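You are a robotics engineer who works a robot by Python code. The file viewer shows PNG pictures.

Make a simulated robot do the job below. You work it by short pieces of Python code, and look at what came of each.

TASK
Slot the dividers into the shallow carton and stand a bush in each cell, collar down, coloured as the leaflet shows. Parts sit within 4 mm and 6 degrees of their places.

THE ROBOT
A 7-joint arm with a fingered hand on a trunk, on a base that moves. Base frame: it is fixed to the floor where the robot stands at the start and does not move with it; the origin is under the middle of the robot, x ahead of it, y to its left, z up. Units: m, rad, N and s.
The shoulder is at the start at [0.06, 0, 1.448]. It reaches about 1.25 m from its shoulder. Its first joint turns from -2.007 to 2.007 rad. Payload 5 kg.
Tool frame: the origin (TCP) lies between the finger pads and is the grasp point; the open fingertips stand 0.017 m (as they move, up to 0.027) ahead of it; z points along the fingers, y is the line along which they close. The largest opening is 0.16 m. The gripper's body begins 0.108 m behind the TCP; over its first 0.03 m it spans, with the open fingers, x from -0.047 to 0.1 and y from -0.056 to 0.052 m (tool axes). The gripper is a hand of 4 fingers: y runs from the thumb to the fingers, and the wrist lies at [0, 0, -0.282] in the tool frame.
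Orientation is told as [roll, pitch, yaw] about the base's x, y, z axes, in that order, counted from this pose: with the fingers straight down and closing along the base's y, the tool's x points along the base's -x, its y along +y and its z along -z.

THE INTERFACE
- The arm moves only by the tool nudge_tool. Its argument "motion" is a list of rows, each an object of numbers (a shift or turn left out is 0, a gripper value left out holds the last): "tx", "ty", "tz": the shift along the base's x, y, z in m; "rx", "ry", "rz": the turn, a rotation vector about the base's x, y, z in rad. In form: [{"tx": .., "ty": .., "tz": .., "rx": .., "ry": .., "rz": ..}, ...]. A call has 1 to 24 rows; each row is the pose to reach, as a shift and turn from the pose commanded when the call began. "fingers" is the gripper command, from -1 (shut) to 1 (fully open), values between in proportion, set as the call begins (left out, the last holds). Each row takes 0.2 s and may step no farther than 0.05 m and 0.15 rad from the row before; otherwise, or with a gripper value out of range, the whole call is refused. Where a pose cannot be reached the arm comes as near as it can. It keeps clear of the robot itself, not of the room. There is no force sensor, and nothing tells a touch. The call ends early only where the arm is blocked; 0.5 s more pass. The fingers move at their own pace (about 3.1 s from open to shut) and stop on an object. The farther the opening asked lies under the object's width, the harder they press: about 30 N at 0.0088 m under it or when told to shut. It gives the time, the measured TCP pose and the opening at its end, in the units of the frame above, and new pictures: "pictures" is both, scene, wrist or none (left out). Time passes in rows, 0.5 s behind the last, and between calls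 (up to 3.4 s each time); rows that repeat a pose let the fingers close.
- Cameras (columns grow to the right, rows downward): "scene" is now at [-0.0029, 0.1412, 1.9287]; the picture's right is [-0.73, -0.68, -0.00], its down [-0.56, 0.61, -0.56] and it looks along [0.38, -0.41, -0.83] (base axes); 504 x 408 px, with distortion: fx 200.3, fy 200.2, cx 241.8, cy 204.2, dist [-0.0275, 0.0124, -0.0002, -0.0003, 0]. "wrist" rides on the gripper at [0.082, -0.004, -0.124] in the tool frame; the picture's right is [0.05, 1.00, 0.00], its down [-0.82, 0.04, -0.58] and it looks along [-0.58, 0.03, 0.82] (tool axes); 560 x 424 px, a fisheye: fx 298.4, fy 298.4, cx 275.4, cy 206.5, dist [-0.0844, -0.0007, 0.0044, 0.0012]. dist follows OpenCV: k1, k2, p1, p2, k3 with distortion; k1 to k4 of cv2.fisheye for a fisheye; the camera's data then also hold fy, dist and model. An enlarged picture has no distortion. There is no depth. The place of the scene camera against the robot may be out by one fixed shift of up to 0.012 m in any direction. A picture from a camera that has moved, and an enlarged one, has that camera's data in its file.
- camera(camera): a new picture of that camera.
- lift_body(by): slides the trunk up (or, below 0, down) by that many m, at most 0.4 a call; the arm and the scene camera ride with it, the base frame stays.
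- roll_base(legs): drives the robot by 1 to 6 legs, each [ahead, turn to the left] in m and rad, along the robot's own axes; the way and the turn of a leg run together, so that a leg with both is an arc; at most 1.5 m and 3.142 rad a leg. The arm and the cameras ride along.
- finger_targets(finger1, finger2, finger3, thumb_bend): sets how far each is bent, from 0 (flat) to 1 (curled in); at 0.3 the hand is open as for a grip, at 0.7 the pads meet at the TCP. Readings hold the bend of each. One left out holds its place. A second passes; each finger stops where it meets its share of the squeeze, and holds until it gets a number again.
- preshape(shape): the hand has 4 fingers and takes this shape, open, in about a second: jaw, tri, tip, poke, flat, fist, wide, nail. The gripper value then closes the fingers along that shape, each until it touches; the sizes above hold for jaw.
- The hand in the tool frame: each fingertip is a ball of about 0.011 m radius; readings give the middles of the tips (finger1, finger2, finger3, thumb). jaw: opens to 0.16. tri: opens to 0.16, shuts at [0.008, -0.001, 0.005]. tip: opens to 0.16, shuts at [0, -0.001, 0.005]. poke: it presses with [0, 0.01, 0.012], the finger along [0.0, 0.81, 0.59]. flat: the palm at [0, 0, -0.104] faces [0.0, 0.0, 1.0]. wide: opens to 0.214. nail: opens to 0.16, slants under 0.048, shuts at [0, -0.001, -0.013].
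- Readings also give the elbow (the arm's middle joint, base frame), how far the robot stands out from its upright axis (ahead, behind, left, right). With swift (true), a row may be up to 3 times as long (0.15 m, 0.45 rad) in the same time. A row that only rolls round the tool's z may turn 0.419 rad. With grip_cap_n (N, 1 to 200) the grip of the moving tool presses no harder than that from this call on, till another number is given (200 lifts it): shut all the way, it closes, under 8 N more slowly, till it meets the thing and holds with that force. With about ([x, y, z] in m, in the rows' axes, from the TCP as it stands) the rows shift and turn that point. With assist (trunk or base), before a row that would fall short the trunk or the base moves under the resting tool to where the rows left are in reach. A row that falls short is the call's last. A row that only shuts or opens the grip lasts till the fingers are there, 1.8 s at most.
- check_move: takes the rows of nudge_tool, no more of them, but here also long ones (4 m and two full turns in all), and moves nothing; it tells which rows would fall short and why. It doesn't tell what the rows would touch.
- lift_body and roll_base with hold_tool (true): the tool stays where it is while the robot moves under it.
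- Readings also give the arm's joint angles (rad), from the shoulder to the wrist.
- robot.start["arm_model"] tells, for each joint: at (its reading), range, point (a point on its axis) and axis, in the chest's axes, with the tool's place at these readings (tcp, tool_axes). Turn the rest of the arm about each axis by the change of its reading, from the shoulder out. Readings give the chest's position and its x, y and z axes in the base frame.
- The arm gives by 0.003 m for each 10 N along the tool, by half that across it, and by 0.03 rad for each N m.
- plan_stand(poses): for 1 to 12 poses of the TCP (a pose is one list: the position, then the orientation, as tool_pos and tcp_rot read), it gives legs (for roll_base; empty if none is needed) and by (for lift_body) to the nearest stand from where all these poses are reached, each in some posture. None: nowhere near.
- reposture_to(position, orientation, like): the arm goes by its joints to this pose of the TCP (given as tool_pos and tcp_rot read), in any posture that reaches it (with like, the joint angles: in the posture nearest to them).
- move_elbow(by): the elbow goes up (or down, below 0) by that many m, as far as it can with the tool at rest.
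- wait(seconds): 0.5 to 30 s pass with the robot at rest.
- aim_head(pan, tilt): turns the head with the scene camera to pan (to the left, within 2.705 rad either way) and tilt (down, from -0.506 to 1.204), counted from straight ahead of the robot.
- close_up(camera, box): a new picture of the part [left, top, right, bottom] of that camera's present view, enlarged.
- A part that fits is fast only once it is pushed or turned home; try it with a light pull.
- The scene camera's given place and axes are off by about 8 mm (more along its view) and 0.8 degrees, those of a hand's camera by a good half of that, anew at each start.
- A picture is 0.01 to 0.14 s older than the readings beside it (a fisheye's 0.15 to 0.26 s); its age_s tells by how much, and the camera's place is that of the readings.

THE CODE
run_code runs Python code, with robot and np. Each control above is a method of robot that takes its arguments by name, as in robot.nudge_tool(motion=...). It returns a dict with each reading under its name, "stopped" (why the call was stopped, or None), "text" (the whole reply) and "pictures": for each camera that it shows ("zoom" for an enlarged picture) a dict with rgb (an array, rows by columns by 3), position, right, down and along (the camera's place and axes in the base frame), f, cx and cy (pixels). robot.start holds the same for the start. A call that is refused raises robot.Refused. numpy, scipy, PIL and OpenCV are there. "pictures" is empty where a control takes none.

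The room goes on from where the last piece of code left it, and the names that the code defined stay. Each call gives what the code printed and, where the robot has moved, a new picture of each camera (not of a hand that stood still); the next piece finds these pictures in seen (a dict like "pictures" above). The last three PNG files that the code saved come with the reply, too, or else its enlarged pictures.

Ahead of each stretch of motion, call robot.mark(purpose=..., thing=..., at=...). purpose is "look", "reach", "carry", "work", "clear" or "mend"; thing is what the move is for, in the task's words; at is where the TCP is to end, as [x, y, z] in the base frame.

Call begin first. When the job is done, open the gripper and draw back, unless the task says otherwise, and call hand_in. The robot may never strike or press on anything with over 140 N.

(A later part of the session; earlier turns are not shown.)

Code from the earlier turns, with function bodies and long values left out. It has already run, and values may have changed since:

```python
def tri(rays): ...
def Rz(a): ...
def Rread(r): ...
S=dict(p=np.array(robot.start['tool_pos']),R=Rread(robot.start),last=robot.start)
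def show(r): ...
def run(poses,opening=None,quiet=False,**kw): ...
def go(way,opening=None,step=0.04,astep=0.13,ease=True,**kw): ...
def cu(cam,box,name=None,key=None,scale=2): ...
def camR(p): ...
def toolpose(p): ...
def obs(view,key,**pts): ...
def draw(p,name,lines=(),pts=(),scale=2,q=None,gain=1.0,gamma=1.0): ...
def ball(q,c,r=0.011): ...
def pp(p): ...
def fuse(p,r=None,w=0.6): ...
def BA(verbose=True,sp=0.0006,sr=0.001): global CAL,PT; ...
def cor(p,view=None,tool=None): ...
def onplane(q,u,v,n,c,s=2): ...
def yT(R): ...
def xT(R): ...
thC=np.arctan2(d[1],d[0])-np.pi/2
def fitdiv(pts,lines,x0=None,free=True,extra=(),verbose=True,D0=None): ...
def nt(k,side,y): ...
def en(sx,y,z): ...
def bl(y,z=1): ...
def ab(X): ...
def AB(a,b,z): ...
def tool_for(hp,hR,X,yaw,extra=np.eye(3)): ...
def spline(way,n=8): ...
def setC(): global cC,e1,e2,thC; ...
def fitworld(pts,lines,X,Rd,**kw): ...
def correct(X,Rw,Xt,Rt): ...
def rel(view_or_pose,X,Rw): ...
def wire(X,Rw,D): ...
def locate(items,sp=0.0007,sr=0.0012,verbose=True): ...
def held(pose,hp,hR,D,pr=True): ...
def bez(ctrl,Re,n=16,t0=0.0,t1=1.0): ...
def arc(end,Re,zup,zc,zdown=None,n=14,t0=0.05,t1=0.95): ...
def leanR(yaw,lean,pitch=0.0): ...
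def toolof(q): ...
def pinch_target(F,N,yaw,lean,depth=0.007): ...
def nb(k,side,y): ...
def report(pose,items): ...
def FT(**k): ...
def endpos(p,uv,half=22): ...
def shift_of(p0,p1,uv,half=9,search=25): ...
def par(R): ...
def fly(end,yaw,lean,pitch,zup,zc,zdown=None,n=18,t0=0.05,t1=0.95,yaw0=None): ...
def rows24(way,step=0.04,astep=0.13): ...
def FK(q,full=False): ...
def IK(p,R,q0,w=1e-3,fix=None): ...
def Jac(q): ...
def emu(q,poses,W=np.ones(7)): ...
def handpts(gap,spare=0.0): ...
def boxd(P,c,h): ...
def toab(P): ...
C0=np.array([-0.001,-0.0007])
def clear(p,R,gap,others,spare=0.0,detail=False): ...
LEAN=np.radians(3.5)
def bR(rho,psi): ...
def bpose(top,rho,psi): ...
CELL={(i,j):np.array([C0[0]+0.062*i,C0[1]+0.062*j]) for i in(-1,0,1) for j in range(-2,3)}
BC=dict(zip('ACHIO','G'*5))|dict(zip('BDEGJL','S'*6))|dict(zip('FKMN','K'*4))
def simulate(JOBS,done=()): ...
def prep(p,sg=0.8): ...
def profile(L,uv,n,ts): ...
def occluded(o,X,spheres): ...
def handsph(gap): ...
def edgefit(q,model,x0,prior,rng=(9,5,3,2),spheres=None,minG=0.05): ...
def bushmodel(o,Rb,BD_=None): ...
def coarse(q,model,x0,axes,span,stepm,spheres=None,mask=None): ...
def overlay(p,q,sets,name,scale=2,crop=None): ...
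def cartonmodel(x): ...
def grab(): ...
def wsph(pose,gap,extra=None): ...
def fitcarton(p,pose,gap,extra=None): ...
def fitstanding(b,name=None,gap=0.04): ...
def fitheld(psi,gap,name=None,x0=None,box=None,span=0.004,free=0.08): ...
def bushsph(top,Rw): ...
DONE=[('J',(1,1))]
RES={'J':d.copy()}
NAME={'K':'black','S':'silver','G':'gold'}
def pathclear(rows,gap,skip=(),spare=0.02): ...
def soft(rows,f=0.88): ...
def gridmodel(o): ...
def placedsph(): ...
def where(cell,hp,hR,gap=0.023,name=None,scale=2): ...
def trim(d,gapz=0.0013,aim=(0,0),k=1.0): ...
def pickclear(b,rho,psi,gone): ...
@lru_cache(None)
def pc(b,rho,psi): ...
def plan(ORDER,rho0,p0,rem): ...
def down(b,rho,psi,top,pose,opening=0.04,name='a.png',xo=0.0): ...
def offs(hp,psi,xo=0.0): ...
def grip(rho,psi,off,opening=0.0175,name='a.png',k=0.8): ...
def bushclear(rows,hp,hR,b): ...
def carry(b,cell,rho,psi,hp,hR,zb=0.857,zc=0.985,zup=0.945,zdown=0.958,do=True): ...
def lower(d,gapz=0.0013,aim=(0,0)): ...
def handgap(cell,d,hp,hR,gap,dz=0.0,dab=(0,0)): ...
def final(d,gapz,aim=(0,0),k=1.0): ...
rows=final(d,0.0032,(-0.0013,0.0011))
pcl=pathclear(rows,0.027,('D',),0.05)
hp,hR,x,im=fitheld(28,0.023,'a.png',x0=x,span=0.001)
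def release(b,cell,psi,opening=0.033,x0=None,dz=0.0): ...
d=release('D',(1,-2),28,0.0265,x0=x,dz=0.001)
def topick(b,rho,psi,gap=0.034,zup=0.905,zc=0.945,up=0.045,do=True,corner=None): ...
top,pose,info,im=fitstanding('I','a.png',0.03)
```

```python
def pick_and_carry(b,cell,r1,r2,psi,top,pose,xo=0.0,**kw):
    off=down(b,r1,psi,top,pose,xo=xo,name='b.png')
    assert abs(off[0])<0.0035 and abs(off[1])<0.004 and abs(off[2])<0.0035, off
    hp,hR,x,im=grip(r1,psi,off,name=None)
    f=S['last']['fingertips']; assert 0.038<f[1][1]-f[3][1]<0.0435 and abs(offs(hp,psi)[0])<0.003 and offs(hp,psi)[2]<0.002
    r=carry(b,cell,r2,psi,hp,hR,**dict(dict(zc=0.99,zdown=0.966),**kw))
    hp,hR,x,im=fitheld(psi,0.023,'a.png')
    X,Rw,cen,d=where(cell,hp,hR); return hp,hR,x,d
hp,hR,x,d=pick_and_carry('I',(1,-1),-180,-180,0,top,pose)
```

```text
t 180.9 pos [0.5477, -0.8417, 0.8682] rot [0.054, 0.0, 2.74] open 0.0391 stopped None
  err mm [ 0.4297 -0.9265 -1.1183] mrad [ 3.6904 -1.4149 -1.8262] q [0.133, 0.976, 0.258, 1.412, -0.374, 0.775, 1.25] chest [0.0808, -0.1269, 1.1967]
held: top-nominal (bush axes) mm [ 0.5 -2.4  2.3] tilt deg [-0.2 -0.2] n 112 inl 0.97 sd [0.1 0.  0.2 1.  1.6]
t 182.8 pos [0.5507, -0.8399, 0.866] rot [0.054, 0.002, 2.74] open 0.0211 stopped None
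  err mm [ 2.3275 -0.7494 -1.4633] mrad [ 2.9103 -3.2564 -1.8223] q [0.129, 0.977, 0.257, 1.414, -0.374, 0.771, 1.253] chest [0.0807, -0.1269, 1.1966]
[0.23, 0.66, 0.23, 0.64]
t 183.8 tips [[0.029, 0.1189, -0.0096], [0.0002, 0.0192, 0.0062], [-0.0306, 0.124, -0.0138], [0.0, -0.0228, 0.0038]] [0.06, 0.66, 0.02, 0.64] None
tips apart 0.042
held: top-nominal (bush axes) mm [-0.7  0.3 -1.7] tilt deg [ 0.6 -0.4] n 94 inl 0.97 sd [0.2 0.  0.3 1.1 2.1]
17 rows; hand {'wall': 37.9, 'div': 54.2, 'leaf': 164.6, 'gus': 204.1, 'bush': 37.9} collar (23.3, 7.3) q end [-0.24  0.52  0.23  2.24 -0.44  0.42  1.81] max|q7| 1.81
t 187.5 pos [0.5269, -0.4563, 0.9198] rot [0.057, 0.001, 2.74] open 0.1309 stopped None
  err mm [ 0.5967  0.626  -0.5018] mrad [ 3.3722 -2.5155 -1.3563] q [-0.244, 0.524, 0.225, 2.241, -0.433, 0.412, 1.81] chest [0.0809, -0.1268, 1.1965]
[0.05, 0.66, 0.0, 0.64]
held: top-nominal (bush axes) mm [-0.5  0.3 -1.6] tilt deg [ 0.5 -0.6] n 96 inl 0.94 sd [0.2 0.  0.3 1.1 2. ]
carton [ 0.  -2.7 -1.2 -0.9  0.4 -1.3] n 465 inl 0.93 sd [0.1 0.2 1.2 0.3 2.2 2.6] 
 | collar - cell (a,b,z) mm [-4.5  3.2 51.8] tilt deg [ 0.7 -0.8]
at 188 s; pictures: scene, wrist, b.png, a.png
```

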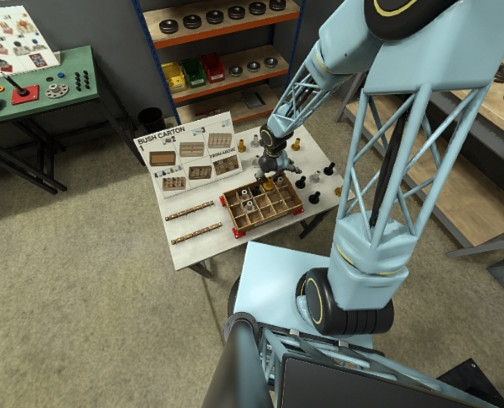

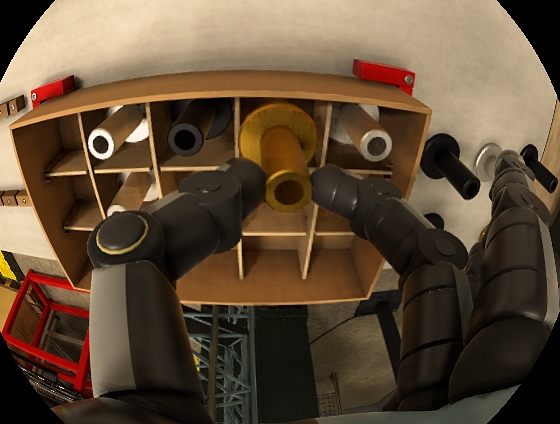

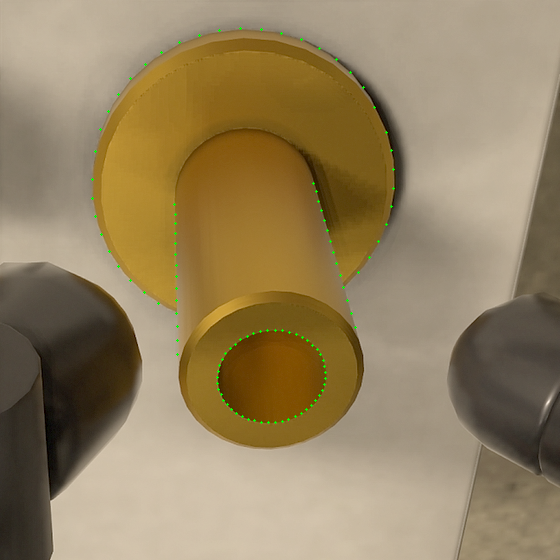

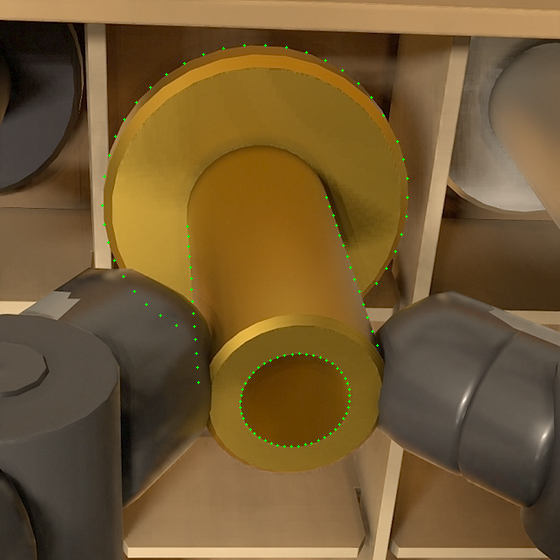

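```python
def put(b,cell,psi,hp,hR,x,d,gapz=0.0015):
    assert np.abs(d[:2]).max()<0.008 and 0.046<d[2]<0.057
    r=lower(d,gapz)
    hp2,hR2,x2,im=fitheld(psi,0.023,'a.png',x0=x,span=0.001)
    moved=np.linalg.norm(hp2-hp); print('moved in the pinch mm',round(moved*1000,1)); assert moved<0.002
    X,Rw,cen,d=where(cell,hp2,hR2); print(handgap(cell,d,hp2,hR2,0.033)); return hp2,hR2,x2,d
hp,hR,x,d=put('I',(1,-1),0,hp,hR,x,d)
```

```text
t 188.9 pos [0.529, -0.4607, 0.8699] rot [0.057, 0.001, 2.74] open 0.1309 stopped None
  err mm [-0.1863  0.8747 -0.1057] mrad [ 3.3722 -2.5155 -1.3563] q [-0.305, 0.623, 0.148, 2.225, -0.471, 0.319, 1.847] chest [0.0807, -0.1266, 1.1965]
held: top-nominal (bush axes) mm [-0.4  0.3 -1.8] tilt deg [ 0.6 -0.1] n 72 inl 0.93 sd [0.2 0.  0.3 1.3 3.6]
moved in the pinch mm 0.3
carton [-1.4 -3.  -2.  -0.3  2.   6.4] n 421 inl 0.95 sd [0.1 0.2 1.3 0.2 1.7 1.9] 
 | collar - cell (a,b,z) mm [ 1.9 -0.3  2.6] tilt deg [-0.3 -0.7]
{'finger': 16.1, 'thumb': 13.2, 'spare': 17.1}
at 189 s; pictures: scene, wrist, a.png
```

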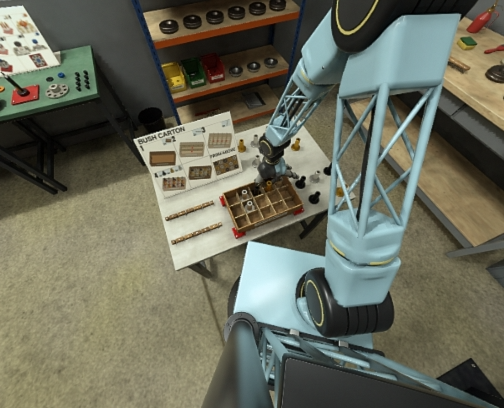

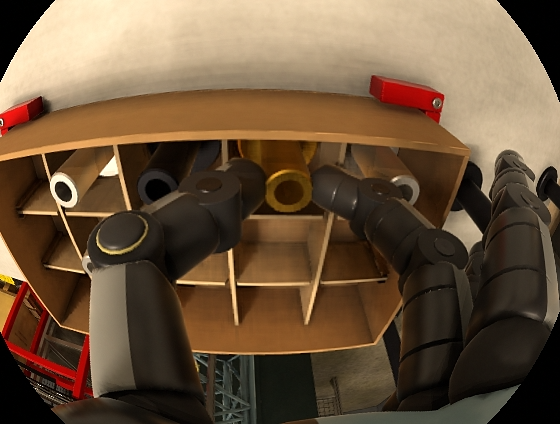

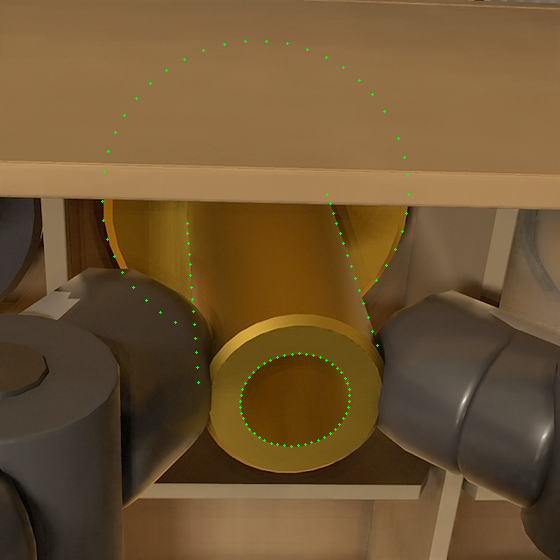

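```python
d=release('I',(1,-1),0,0.032,x0=x,dz=0.0008)
assert np.hypot(*d[:2])<0.003 and abs(d[2])<0.0025
r=topick('E',-180,0)
top,pose,info,im=fitstanding('E','a.png',0.033)
```

```text
t 190.7 pos [0.5301, -0.4608, 0.8698] rot [0.057, 0.001, 2.74] open 0.0331 stopped None
  err mm [0.9137 0.7747 0.5943] mrad [ 3.3722 -2.5155 -1.3563] q [-0.309, 0.625, 0.147, 2.225, -0.471, 0.318, 1.847] chest [0.0807, -0.1266, 1.1965]
[0.03, 0.62, 0.01, 0.62] [[0.0299, 0.1227, -0.0129], [-0.0001, 0.0261, 0.0058], [-0.0303, 0.1249, -0.0148], [0.0, -0.0276, 0.0036]]
held: top-nominal (bush axes) mm [-0.3 -0.3 -2. ] tilt deg [-0.3 -0.3] n 82 inl 0.98 sd [0.2 0.  0.3 1.3 3.4]
carton [-1.2 -2.8 -2.5 -0.1  4.   5.8] n 418 inl 0.95 sd [0.1 0.2 1.3 0.2 1.7 1.9] 
 | collar - cell (a,b,z) mm [ 2.2 -0.6  2. ] tilt deg [-0.2  0.3]
8 rows; clear {'wall': 17.4, 'div': 25.2, 'leaf': 44.9, 'gus': 81.6, 'bush': 7.0} q end [-0.26  0.74  0.26  1.79 -0.39  0.66  1.73] max|q7| 1.82 min q4 1.79
t 192.6 pos [0.6767, -0.5422, 0.9096] rot [0.057, -0.001, 2.74] open 0.0331 stopped None
  err mm [-0.8547 -0.312  -1.5628] mrad [ 4.1527 -0.6741 -1.3604] q [-0.25, 0.749, 0.271, 1.787, -0.4, 0.654, 1.742] chest [0.0808, -0.1268, 1.196]
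E seen minus stored mm [ 0.9 -0.8 -0. ] n 111 inl 0.98
at 193 s; pictures: scene, wrist, b.png, a.png
```

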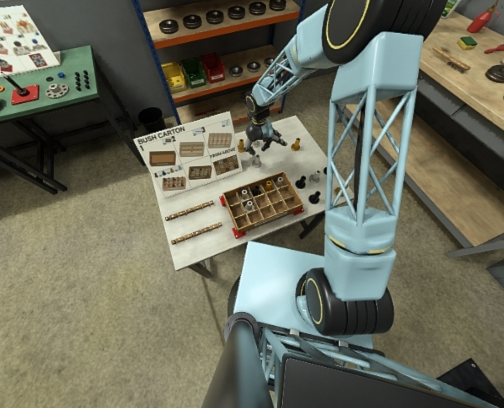

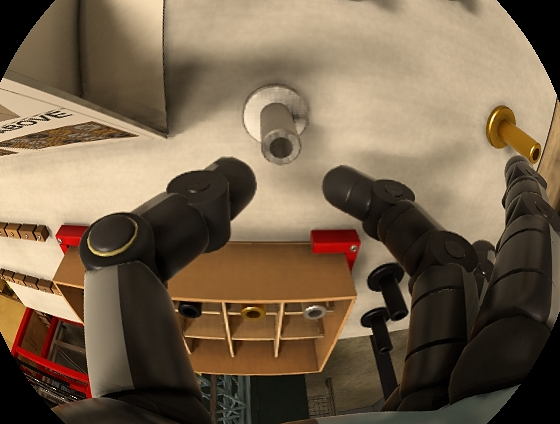

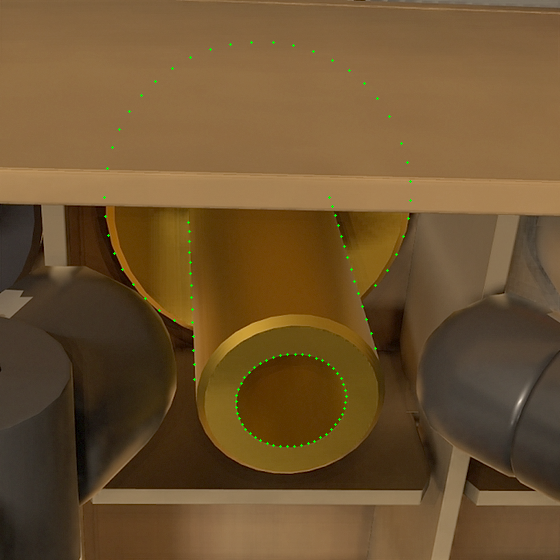

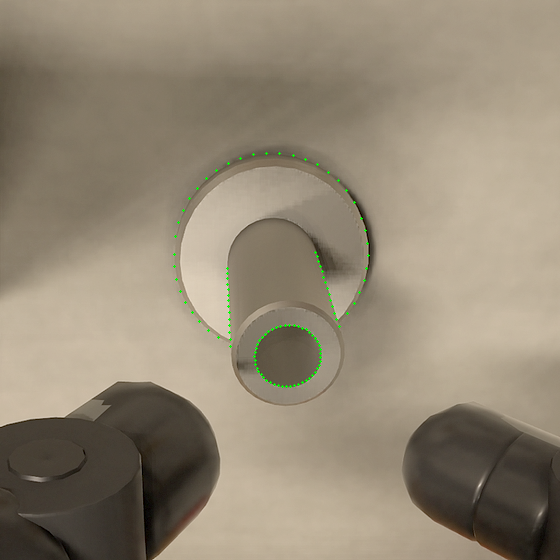

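```python
def pick_and_carry(b,cell,r1,r2,psi,top,pose,xo=0.0,**kw):
    off=down(b,r1,psi,top,pose,xo=xo,name='b.png')
    assert abs(off[0])<0.0035 and abs(off[1])<0.004 and abs(off[2])<0.004, off
    off=off-[0,0,0.0015]
    hp,hR,x,im=grip(r1,psi,off,name=None)
    f=S['last']['fingertips']; assert 0.038<f[1][1]-f[3][1]<0.0435 and abs(offs(hp,psi)[0])<0.003 and offs(hp,psi)[2]<0.002
    r=carry(b,cell,r2,psi,hp,hR,**dict(dict(zc=0.99,zdown=0.966),**kw))
    hp,hR,x,im=fitheld(psi,0.023,'a.png')
    X,Rw,cen,d=where(cell,hp,hR); return hp,hR,x,d
hp,hR,x,d=pick_and_carry('E',(0,-1),-180,-180,0,top,pose,zc=0.98,zdown=0.955)
```

```text
t 193.7 pos [0.6782, -0.5426, 0.8677] rot [0.067, -0.002, 2.74] open 0.0402 stopped None
  err mm [-0.5509 -0.2332 -0.6407] mrad [-1.0805  2.7383 -2.505 ] q [-0.283, 0.813, 0.23, 1.775, -0.419, 0.602, 1.763] chest [0.0808, -0.1266, 1.196]
held: top-nominal (bush axes) mm [-1.9 -0.8  1.6] tilt deg [ 0.1 -0.2] n 103 inl 0.95 sd [0.2 0.  0.3 1.2 2.2]
t 194.9 pos [0.6768, -0.5435, 0.8673] rot [0.067, -0.002, 2.74] open 0.0218 stopped None
  err mm [-0.8055 -2.2871 -0.9996] mrad [-1.0805  2.7383 -2.505 ] q [-0.284, 0.813, 0.229, 1.778, -0.419, 0.599, 1.765] chest [0.0808, -0.1267, 1.196]
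[0.03, 0.66, 0.03, 0.64]
t 195.8 tips [[0.0297, 0.1266, -0.0166], [0.0002, 0.0192, 0.0061], [-0.0302, 0.126, -0.0161], [0.0007, -0.0228, 0.0039]] [0.0, 0.66, 0.0, 0.64] None
tips apart 0.042
held: top-nominal (bush axes) mm [-1.4  0.3 -0.1] tilt deg [ 0.2 -0.3] n 92 inl 0.97 sd [0.2 0.  0.3 1.2 2.3]
13 rows; hand {'wall': 60.2, 'div': 55.7, 'leaf': 36.2, 'gus': 74.1, 'bush': 57.2} collar (19.5, 27.1) q end [-0.24  0.46  0.2   2.38 -0.46  0.34  1.83] max|q7| 1.83
t 198.9 pos [0.4738, -0.4354, 0.9199] rot [0.067, -0.002, 2.74] open 0.1401 stopped None
  err mm [ 0.1853 -1.1811 -1.9841] mrad [-4.664   4.1492 -1.3524] q [-0.26, 0.463, 0.183, 2.375, -0.461, 0.335, 1.833] chest [0.0808, -0.1268, 1.1964]
[0.0, 0.66, 0.0, 0.64]
held: top-nominal (bush axes) mm [-1.3  0.4  0.1] tilt deg [ 1.  -0.1] n 94 inl 0.97 sd [0.2 0.  0.3 1.1 2.1]
carton [-0.3 -3.2 -3.9 -1.1  2.5  3.3] n 498 inl 0.95 sd [0.1 0.2 1.1 0.2 1.8 2.6] 
 | collar - cell (a,b,z) mm [ 0.2  2.9 50.7] tilt deg [ 0.1 -0.6]
at 199 s; pictures: scene, wrist, b.png, a.png
```

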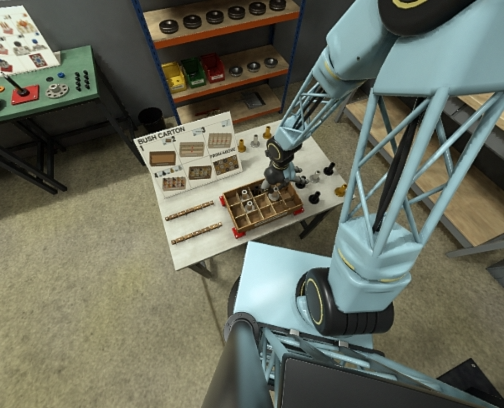

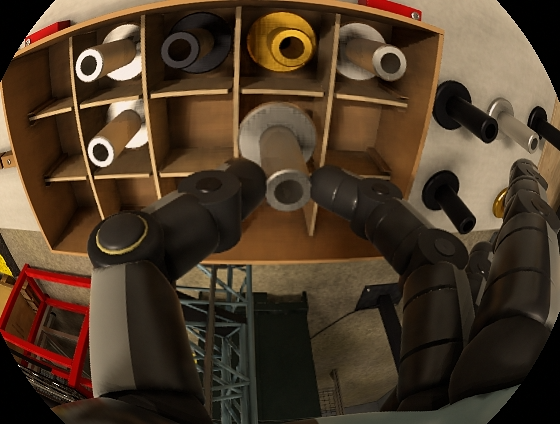

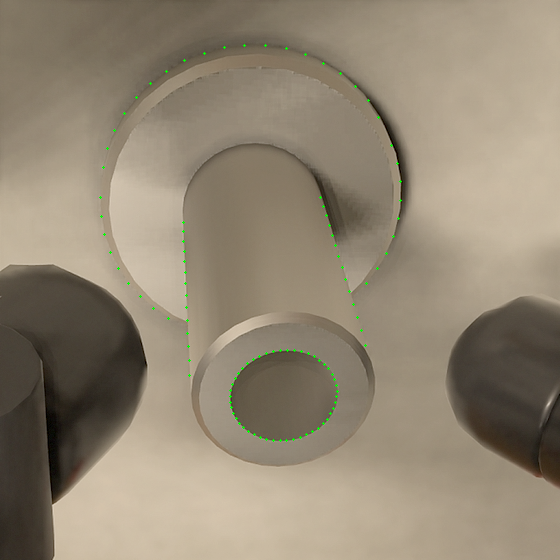

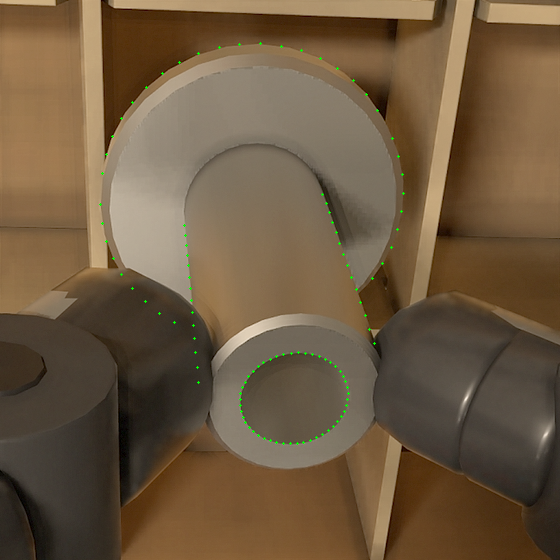

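```python
print(C0)
hp,hR,x,d=put('E',(0,-1),0,hp,hR,x,d,gapz=0.001)
C0=np.array([-0.001,-0.0023]+list(C0[2:]))
for c in CELL: CELL[c]=np.array([c[0]*0.062,c[1]*0.062])+C0[:2]
assert np.hypot(*d[:2])<0.0023 and d[2]<0.0035
d=release('E',(0,-1),0,0.032,x0=x,dz=0.0008 if d[2]>0.002 else 0)
assert np.hypot(*d[:2])<0.003 and abs(d[2])<0.0025
r=topick('H',-160,0)
top,pose,info,im=fitstanding('H','a.png',0.033)
```

```text
[-0.001  -0.0007]
t 200.2 pos [0.4724, -0.4361, 0.8716] rot [0.058, 0.001, 2.742] open 0.1401 stopped None
  err mm [ 0.1566  0.722  -0.5645] mrad [ 2.4536 -2.1228  0.6432] q [-0.33, 0.569, 0.093, 2.37, -0.501, 0.222, 1.868] chest [0.0809, -0.1267, 1.1964]
held: top-nominal (bush axes) mm [-1.3  0.4  0.1] tilt deg [ 1.  -0.7] n 81 inl 1.0 sd [0.2 0.  0.3 1.1 2.7]
moved in the pinch mm 0.1
carton [-0.9 -2.8 -2.8 -0.9  1.9  1.6] n 434 inl 0.98 sd [0.1 0.1 1.1 0.1 1.4 2. ] 
 | collar - cell (a,b,z) mm [-0.4  0.8  3. ] tilt deg [ 0.6 -1.1]
{'finger': 40.3, 'thumb': 74.4, 'spare': 18.1}
t 202.2 pos [0.4723, -0.4385, 0.8708] rot [0.058, 0.001, 2.74] open 0.0324 stopped None
  err mm [ 0.0566 -1.678  -0.5645] mrad [ 2.4515 -2.1252 -1.3568] q [-0.33, 0.571, 0.091, 2.367, -0.501, 0.222, 1.866] chest [0.0807, -0.1266, 1.1964]
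[0.0, 0.62, 0.02, 0.62] [[0.0303, 0.125, -0.0152], [-0.0001, 0.0255, 0.0062], [-0.03, 0.1228, -0.0133], [-0.0006, -0.0294, 0.0035]]
held: top-nominal (bush axes) mm [-1.2 -0.6 -0.2] tilt deg [-0.1  0.3] n 87 inl 0.92 sd [0.2 0.  0.3 1.5 4.1]
carton [-0.7 -3.4 -4.  -0.7  3.   3.2] n 433 inl 0.99 sd [0.1 0.1 1.1 0.1 1.4 2. ] 
 | collar - cell (a,b,z) mm [ 2.2 -0.6  1.9] tilt deg [-0.5  0.1]
13 rows; clear {'wall': 36.1, 'div': 27.3, 'leaf': 192.4, 'gus': 234.9, 'bush': 10.0} q end [ 0.12  0.9   0.38  1.5  -0.48  0.79  1.08] max|q7| 1.84 min q4 1.5
t 205.3 pos [0.6015, -0.7772, 0.9102] rot [0.064, -0.002, 3.091] open 0.0324 stopped None
  err mm [ 1.0032  0.3969 -0.9613] mrad [-2.808   2.1456  0.5787] q [0.126, 0.904, 0.396, 1.499, -0.503, 0.796, 1.1] chest [0.081, -0.1272, 1.1975]
H seen minus stored mm [-0.3 -0.5  0.9] n 112 inl 0.98
at 205 s; pictures: scene, wrist, b.png, a.png
```

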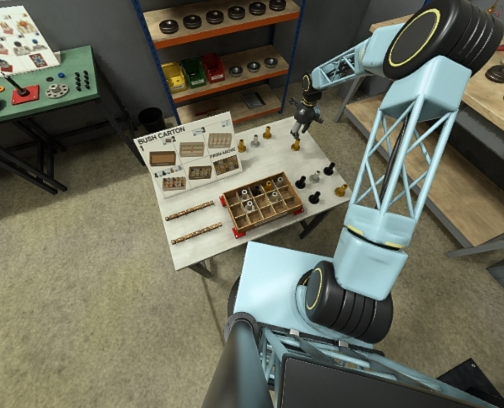

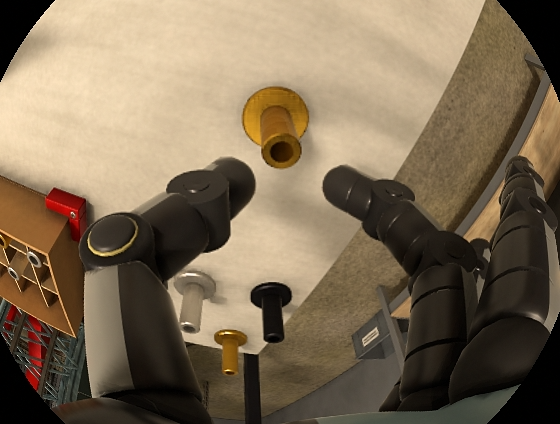

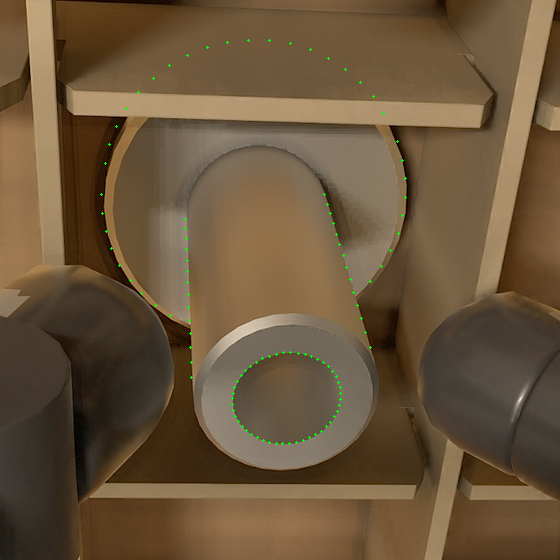

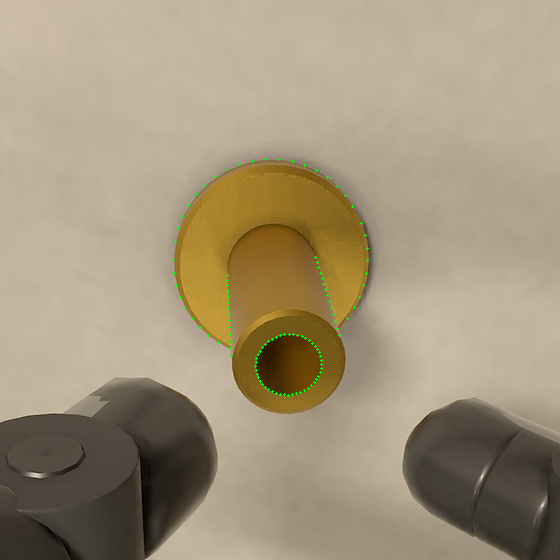

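```python
hp,hR,x,d=pick_and_carry('H',(0,0),-160,-160,0,top,pose,zc=0.98,zdown=0.955)
```

```text
t 206.3 pos [0.5986, -0.7795, 0.8673] rot [0.064, -0.002, 3.089] open 0.0395 stopped None
  err mm [-0.8189 -1.3812 -2.0092] mrad [-4.952   4.7768 -1.6883] q [0.11, 0.958, 0.367, 1.494, -0.515, 0.742, 1.108] chest [0.0812, -0.1274, 1.1975]
held: top-nominal (bush axes) mm [ 0.4 -0.6  1.9] tilt deg [-0.1 -0.2] n 109 inl 0.99 sd [0.1 0.  0.2 1.  1.6]
t 208.2 pos [0.6004, -0.7781, 0.8673] rot [0.064, -0.002, 3.089] open 0.0208 stopped None
  err mm [ 0.6755 -0.455  -1.6523] mrad [-4.952   4.7768 -1.6883] q [0.108, 0.958, 0.365, 1.496, -0.515, 0.74, 1.112] chest [0.0811, -0.1274, 1.1975]
[0.19, 0.66, 0.2, 0.64]
t 209.2 tips [[0.0297, 0.1062, -0.0001], [0.0, 0.0177, 0.006], [-0.0304, 0.1252, -0.0151], [0.0001, -0.0233, 0.004]] [0.16, 0.66, 0.01, 0.64] None
tips apart 0.041
held: top-nominal (bush axes) mm [-0.5  0.1 -0.4] tilt deg [ 0.  -0.3] n 96 inl 1.0 sd [0.2 0.  0.3 1.  2. ]
18 rows; hand {'wall': 57.7, 'div': 55.5, 'leaf': 178.8, 'gus': 237.1, 'bush': 42.3} collar (18.9, 27.1) q end [-0.28  0.45  0.31  2.41 -0.61  0.33  1.76] max|q7| 1.76
t 213.1 pos [0.4966, -0.3771, 0.9215] rot [0.058, 0.0, 3.087] open 0.1198 stopped None
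  err mm [ 0.1944  0.8207 -0.1285] mrad [ 3.0822 -0.1631 -3.4242] q [-0.279, 0.457, 0.305, 2.405, -0.604, 0.33, 1.752] chest [0.0812, -0.1273, 1.1976]
[0.15, 0.66, 0.0, 0.64]
held: top-nominal (bush axes) mm [-0.3  0.2 -0.1] tilt deg [ 0.3 -0.2] n 97 inl 0.96 sd [0.2 0.  0.3 1.  2. ]
carton [-0.6 -2.  -6.3 -1.4  5.3 -3.8] n 492 inl 0.98 sd [0.1 0.2 1.1 0.2 1.9 2.9] 
 | collar - cell (a,b,z) mm [-0.   0.7 53. ] tilt deg [ 0.6 -0.1]
at 213 s; pictures: scene, wrist, b.png, a.png
```

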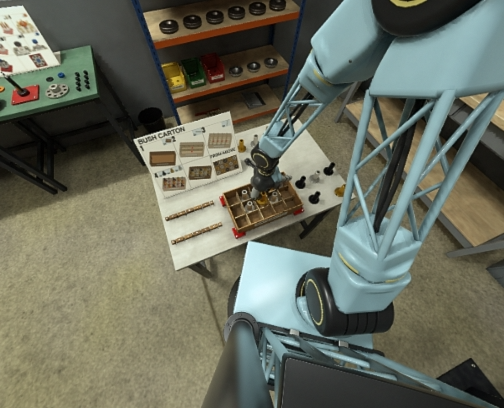

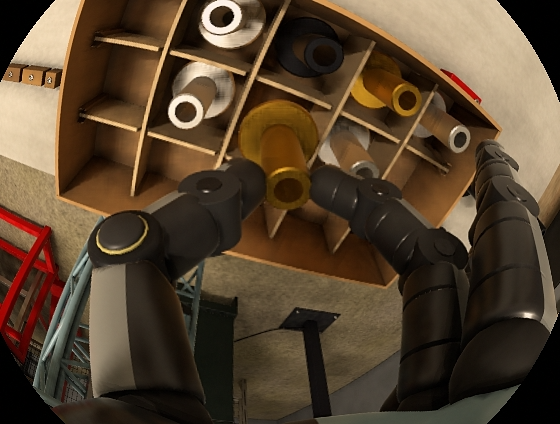

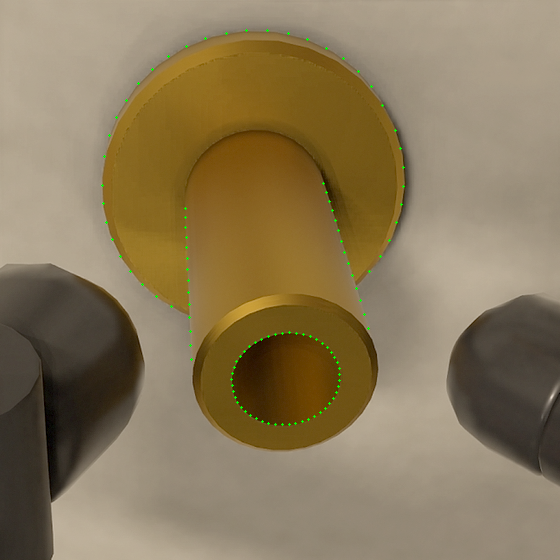

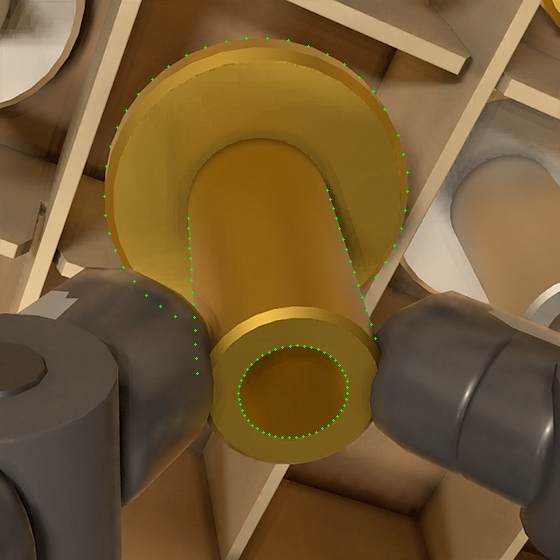

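```python
def ensure(b,d,need=8):
    bd=S['last']['bend']; sp=max(bd[0],bd[2]); rows=[(S['p']-Rz(thC)@d,S['R'])]
    c1=pathclear(rows,0.032,(b,),sp); c0=pathclear(rows,0.032,(b,),0.0); print('spare',sp,{k:float(c1[k]) for k in ('wall','bush')},{k:float(c0[k]) for k in ('wall','bush')})
    if sp>0.04 and any(c1[k]<need and c1[k]<c0[k]-1 for k in ('wall','bush')): FT(finger1=0,finger3=0); return True
    return False
if ensure('H',d):
    hp,hR,x,im=fitheld(0,0.023); X,Rw,cen,d=where((0,0),hp,hR); assert not ensure('H',d)
hp,hR,x,d=put('H',(0,0),0,hp,hR,x,d,gapz=0.001)
```

```text
spare 0.15 {'wall': 13.2, 'bush': 7.0} {'wall': 13.2, 'bush': 7.0}
t 214.5 pos [0.4962, -0.3782, 0.8699] rot [0.058, 0.002, 3.089] open 0.1196 stopped None
  err mm [0.0787 0.4105 0.2605] mrad [ 2.9787 -2.1574 -1.4211] q [-0.429, 0.567, 0.136, 2.402, -0.693, 0.199, 1.847] chest [0.081, -0.1272, 1.1977]
held: top-nominal (bush axes) mm [-0.3  0.3 -0.5] tilt deg [-0.3 -0.3] n 84 inl 0.96 sd [0.2 0.  0.3 1.1 2.5]
moved in the pinch mm 0.4
carton [-1.5 -3.3 -4.7 -0.1  1.9 -4.8] n 440 inl 0.99 sd [0.1 0.1 1.  0.2 1.5 2.3] 
 | collar - cell (a,b,z) mm [0.5 0.1 0.3] tilt deg [0.4 0.3]
{'finger': 64.8, 'thumb': 62.9, 'spare': 12.8}
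at 214 s; pictures: scene, wrist, a.png
```

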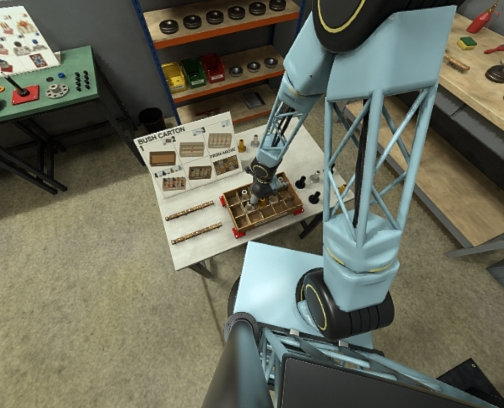

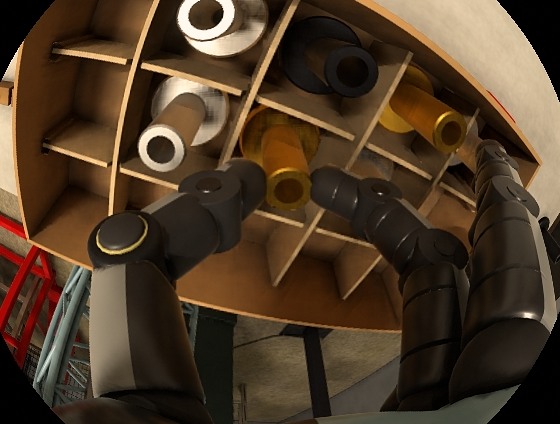

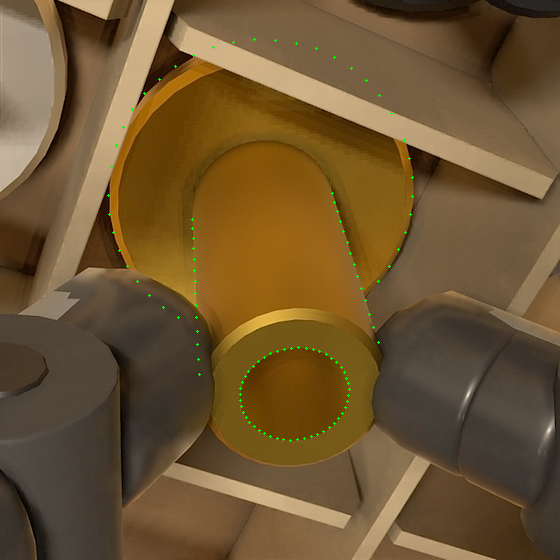

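```python
d=release('H',(0,0),0,0.032,x0=x)
assert np.hypot(*d[:2])<0.003 and abs(d[2])<0.0025
gone=[k for k,c in DONE]; print([(r1,round(pickclear('M',r1,28,gone)[0]*1000),pickclear('M',r1,28,gone)[1]) for r1 in (-145,-135,-130,-125,-120,-115)])
r=topick('M',-125,28,zup=0.91,zc=0.955)
top,pose,info,im=fitstanding('M','a.png',0.033)
```

```text
t 216.0 pos [0.4976, -0.3786, 0.8695] rot [0.058, 0.002, 3.087] open 0.0326 stopped None
  err mm [ 1.4787  0.0105 -0.1395] mrad [ 2.9765 -2.1603 -3.4211] q [-0.433, 0.571, 0.133, 2.402, -0.695, 0.195, 1.848] chest [0.0811, -0.1272, 1.1976]
[0.07, 0.63, 0.02, 0.62] [[0.03, 0.118, -0.0087], [0.0001, 0.0257, 0.0058], [-0.0303, 0.1225, -0.0134], [-0.0001, -0.0279, 0.0039]]
held: top-nominal (bush axes) mm [-0.   0.7 -2.6] tilt deg [-0.3 -0.3] n 96 inl 0.95 sd [0.2 0.  0.2 1.1 2.1]
carton [-0.3 -3.3 -4.6  1.3  2.4 -3.4] n 441 inl 0.98 sd [0.1 0.1 1.  0.1 1.5 2.3] 
 | collar - cell (a,b,z) mm [0.6 0.1 0.5] tilt deg [0.4 0.3]
[(-145, -6, 'bush'), (-135, 6, 'bush'), (-130, 10, 'bush'), (-125, 15, 'bush'), (-120, 21, 'bush'), (-115, 27, 'bush')]
11 rows; clear {'wall': 29.9, 'div': 25.1, 'leaf': 194.8, 'gus': 226.2, 'bush': 8.8} q end [ 1.01  0.99  1.04  2.16 -0.7   0.5   0.42] max|q7| 1.81 min q4 2.16
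t 219.2 pos [0.4329, -0.6077, 0.9082] rot [0.058, 0.488, -2.554] open 0.0333 stopped None
  err mm [ 1.9877 -2.9245 -2.3786] mrad [2.301  1.4367 0.6785] q [0.859, 0.843, 0.829, 2.157, -0.243, 0.403, 0.01] chest [0.081, -0.1274, 1.1979]
M seen minus stored mm [ 0.2 -1.2 -0.6] n 84 inl 0.96
at 219 s; pictures: scene, wrist, b.png, a.png
```

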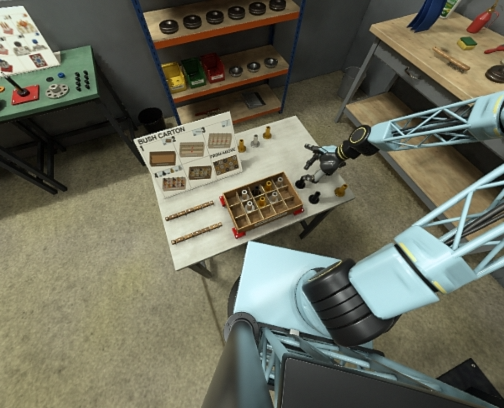

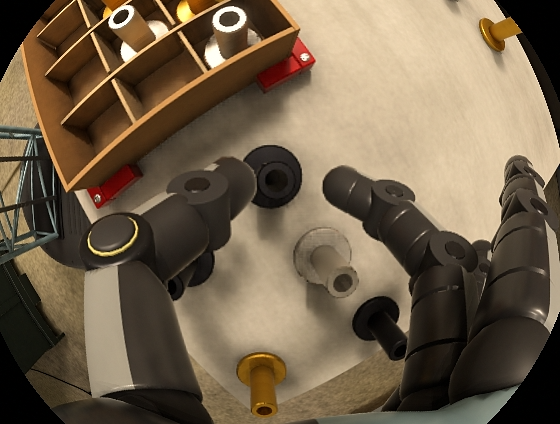

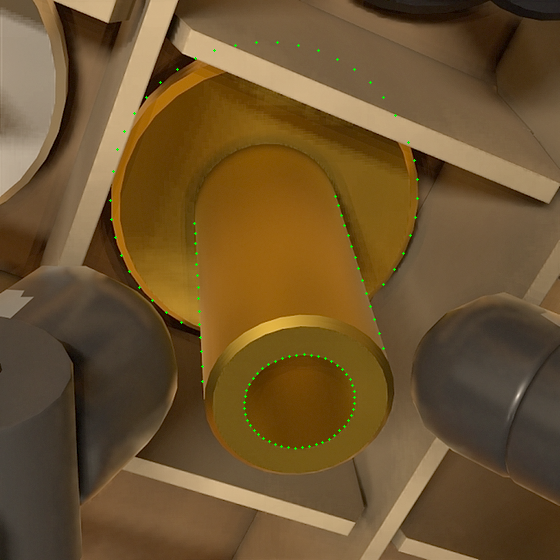

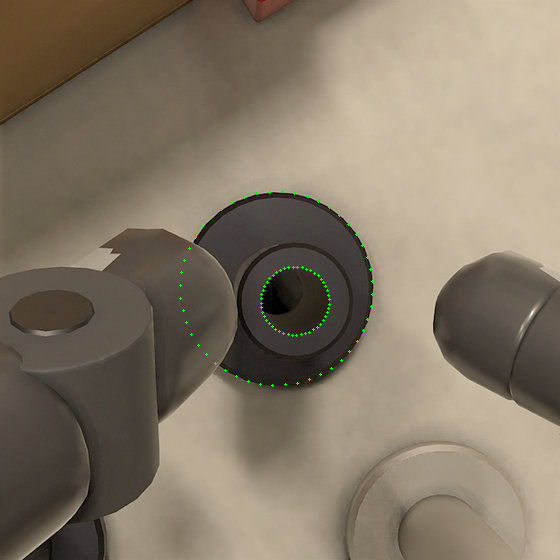

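```python
print(S['last']['elbow'])
hp,hR,x,d=pick_and_carry('M',(1,2),-125,-135,28,top,pose,xo=0.002,zc=0.995,zdown=0.968)
print(S['last']['elbow'])
```

```text
[0.0315, -0.5601, 1.5092]
t 220.4 pos [0.4277, -0.6057, 0.8669] rot [0.061, 0.487, -2.553] open 0.0406 stopped None
  err mm [ 0.2508 -1.2537 -1.5908] mrad [1.6959 1.9021 0.1394] q [0.824, 0.902, 0.764, 2.155, -0.274, 0.34, -0.003] chest [0.0808, -0.1273, 1.198]
held: top-nominal (bush axes) mm [2.  2.  1.3] tilt deg [-0.1 -0.1] n 79 inl 0.99 sd [0.2 0.  0.3 1.4 1.2]
t 221.6 pos [0.4283, -0.6071, 0.8675] rot [0.059, 0.487, -2.555] open 0.022 stopped None
  err mm [ 0.0281 -1.2801 -1.1155] mrad [ 3.1681  2.881  -0.9241] q [0.82, 0.906, 0.763, 2.15, -0.272, 0.342, -0.003] chest [0.081, -0.1274, 1.1979]
[0.06, 0.66, 0.02, 0.64]
t 222.5 tips [[0.03, 0.1205, -0.0112], [-0.0001, 0.0187, 0.0042], [-0.0305, 0.1261, -0.0156], [0.0002, -0.0216, 0.0039]] [0.04, 0.66, 0.0, 0.64] None
tips apart 0.0403
held: top-nominal (bush axes) mm [1.8 0.3 0.1] tilt deg [-0.2 -0.2] n 73 inl 0.95 sd [0.2 0.  0.3 1.8 1.3]
17 rows; hand {'wall': 32.2, 'div': 56.1, 'leaf': 108.4, 'gus': 140.6, 'bush': 44.2} collar (20.1, 7.5) q end [ 0.04  0.6   0.7   2.51  0.16 -0.22  0.51] max|q7| 0.54
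t 226.2 pos [0.5898, -0.2922, 0.9196] rot [0.058, 0.489, -2.727] open 0.1315 stopped None
  err mm [-2.2304 -1.0783 -1.9715] mrad [2.9166 0.1015 2.2127] q [0.058, 0.623, 0.716, 2.508, 0.202, -0.227, 0.449] chest [0.0812, -0.1274, 1.198]
[0.04, 0.66, 0.0, 0.64]
held: top-nominal (bush axes) mm [2.1 0.3 0.7] tilt deg [-0.5 -0.4] n 76 inl 0.97 sd [0.2 0.  0.3 1.8 1.1]
carton [-0.8 -2.8  3.1 -0.1 -4.8 -4.5] n 329 inl 0.99 sd [0.2 0.2 1.6 0.3 3.7 4.4] 
 | collar - cell (a,b,z) mm [-4.9 -5.1 50. ] tilt deg [0.3 0.2]
[0.2893, -0.4402, 1.5873]
at 226 s; pictures: scene, wrist, b.png, a.png
```

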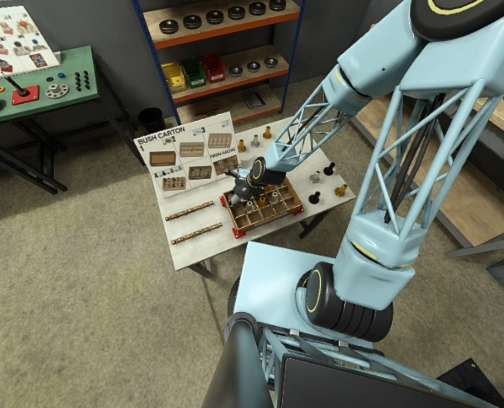

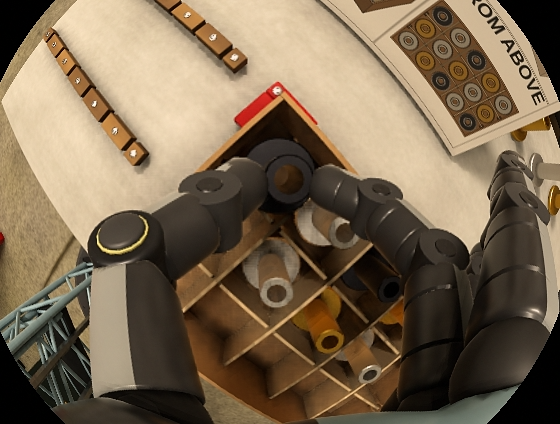

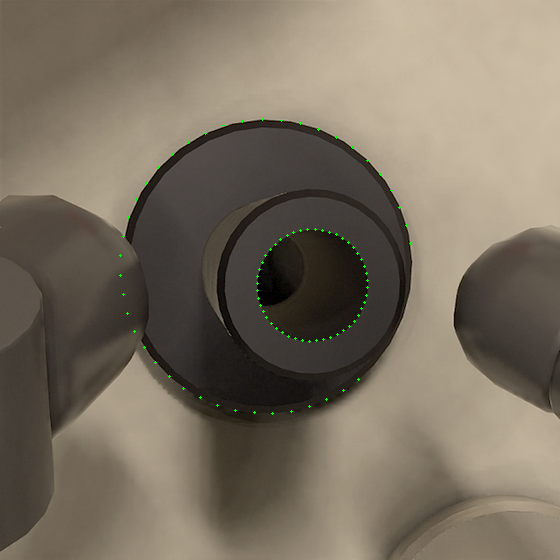

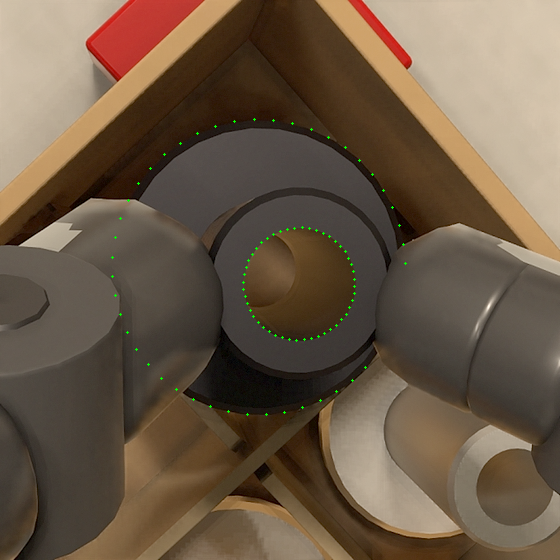

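```python
p=cu('wrist',[385,0,535,150],'b.png',scale=2)
def lower(d,gapz=0.0013,aim=(0,0)):
    sh=Rz(thC)@np.array([aim[0]-d[0],aim[1]-d[1],0]); dz=d[2]-gapz; room=d[2]-0.0438; n=np.linalg.norm(sh)
    z1=max(0.0,room-0.002) if n>0.0015 else max(0.006,room)
    zs=[z1]+[z1+(dz-z1)*f for f in (0.33,0.72,0.95,1,1)]
    return run(([(S['p']+sh*0.9-[0,0,z1*0.3],S['R'])] if n>0.004 else [])+[(S['p']+sh-[0,0,z],S['R']) for z in zs])
print(pathclear([(S['p']-Rz(thC)@d,S['R'])],0.028,('M',),0.05))
r=lower(d,gapz=0.016,aim=(-0.0002,-0.0002))
hp,hR,x,im=fitheld(28,0.023,'a.png',x0=x,span=0.001)
X,Rw,cen,d=where((1,2),hp,hR); print(handgap((1,2),d,hp,hR,0.023))
for z in (0.003,0.002,0.001): print(z,handgap((1,2),np.r_[-0.0007,-0.0007,z],hp,hR,0.023),handgap((1,2),np.r_[-0.0007,-0.0007,z],hp,hR,0.028))
```

```text
{'wall': np.float64(-0.2), 'div': np.float64(6.0), 'leaf': np.float64(79.0), 'gus': np.float64(130.1), 'bush': np.float64(14.8)}
t 227.7 pos [0.5988, -0.2902, 0.8862] rot [0.058, 0.489, -2.727] open 0.1315 stopped None
  err mm [ 0.5053 -1.764  -1.4194] mrad [2.9166 0.1015 2.2127] q [0.003, 0.714, 0.663, 2.484, 0.195, -0.295, 0.426] chest [0.0812, -0.1274, 1.198]
held: top-nominal (bush axes) mm [2.1 0.3 0.4] tilt deg [-0.5 -0.8] n 73 inl 0.99 sd [0.2 0.  0.3 2.1 1.4]
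carton [-1.5 -2.7  3.6  0.2 -3.8 -4.3] n 249 inl 1.0 sd [0.2 0.2 1.7 0.3 4.  4.4] 
 | collar - cell (a,b,z) mm [ 2.1 -1.3 16.3] tilt deg [0.5 0.6]
{'finger': 5.5, 'thumb': 5.0, 'spare': 16.3}
0.003 {'finger': 3.7, 'thumb': 3.0, 'spare': 4.9} {'finger': 2.7, 'thumb': 1.8, 'spare': 4.9}
0.002 {'finger': 3.1, 'thumb': 2.3, 'spare': 4.4} {'finger': 2.1, 'thumb': 1.1, 'spare': 4.4}
0.001 {'finger': 2.5, 'thumb': 1.7, 'spare': 3.9} {'finger': 1.4, 'thumb': 0.5, 'spare': 3.9}
at 228 s; pictures: scene, wrist, b.png, a.png
```

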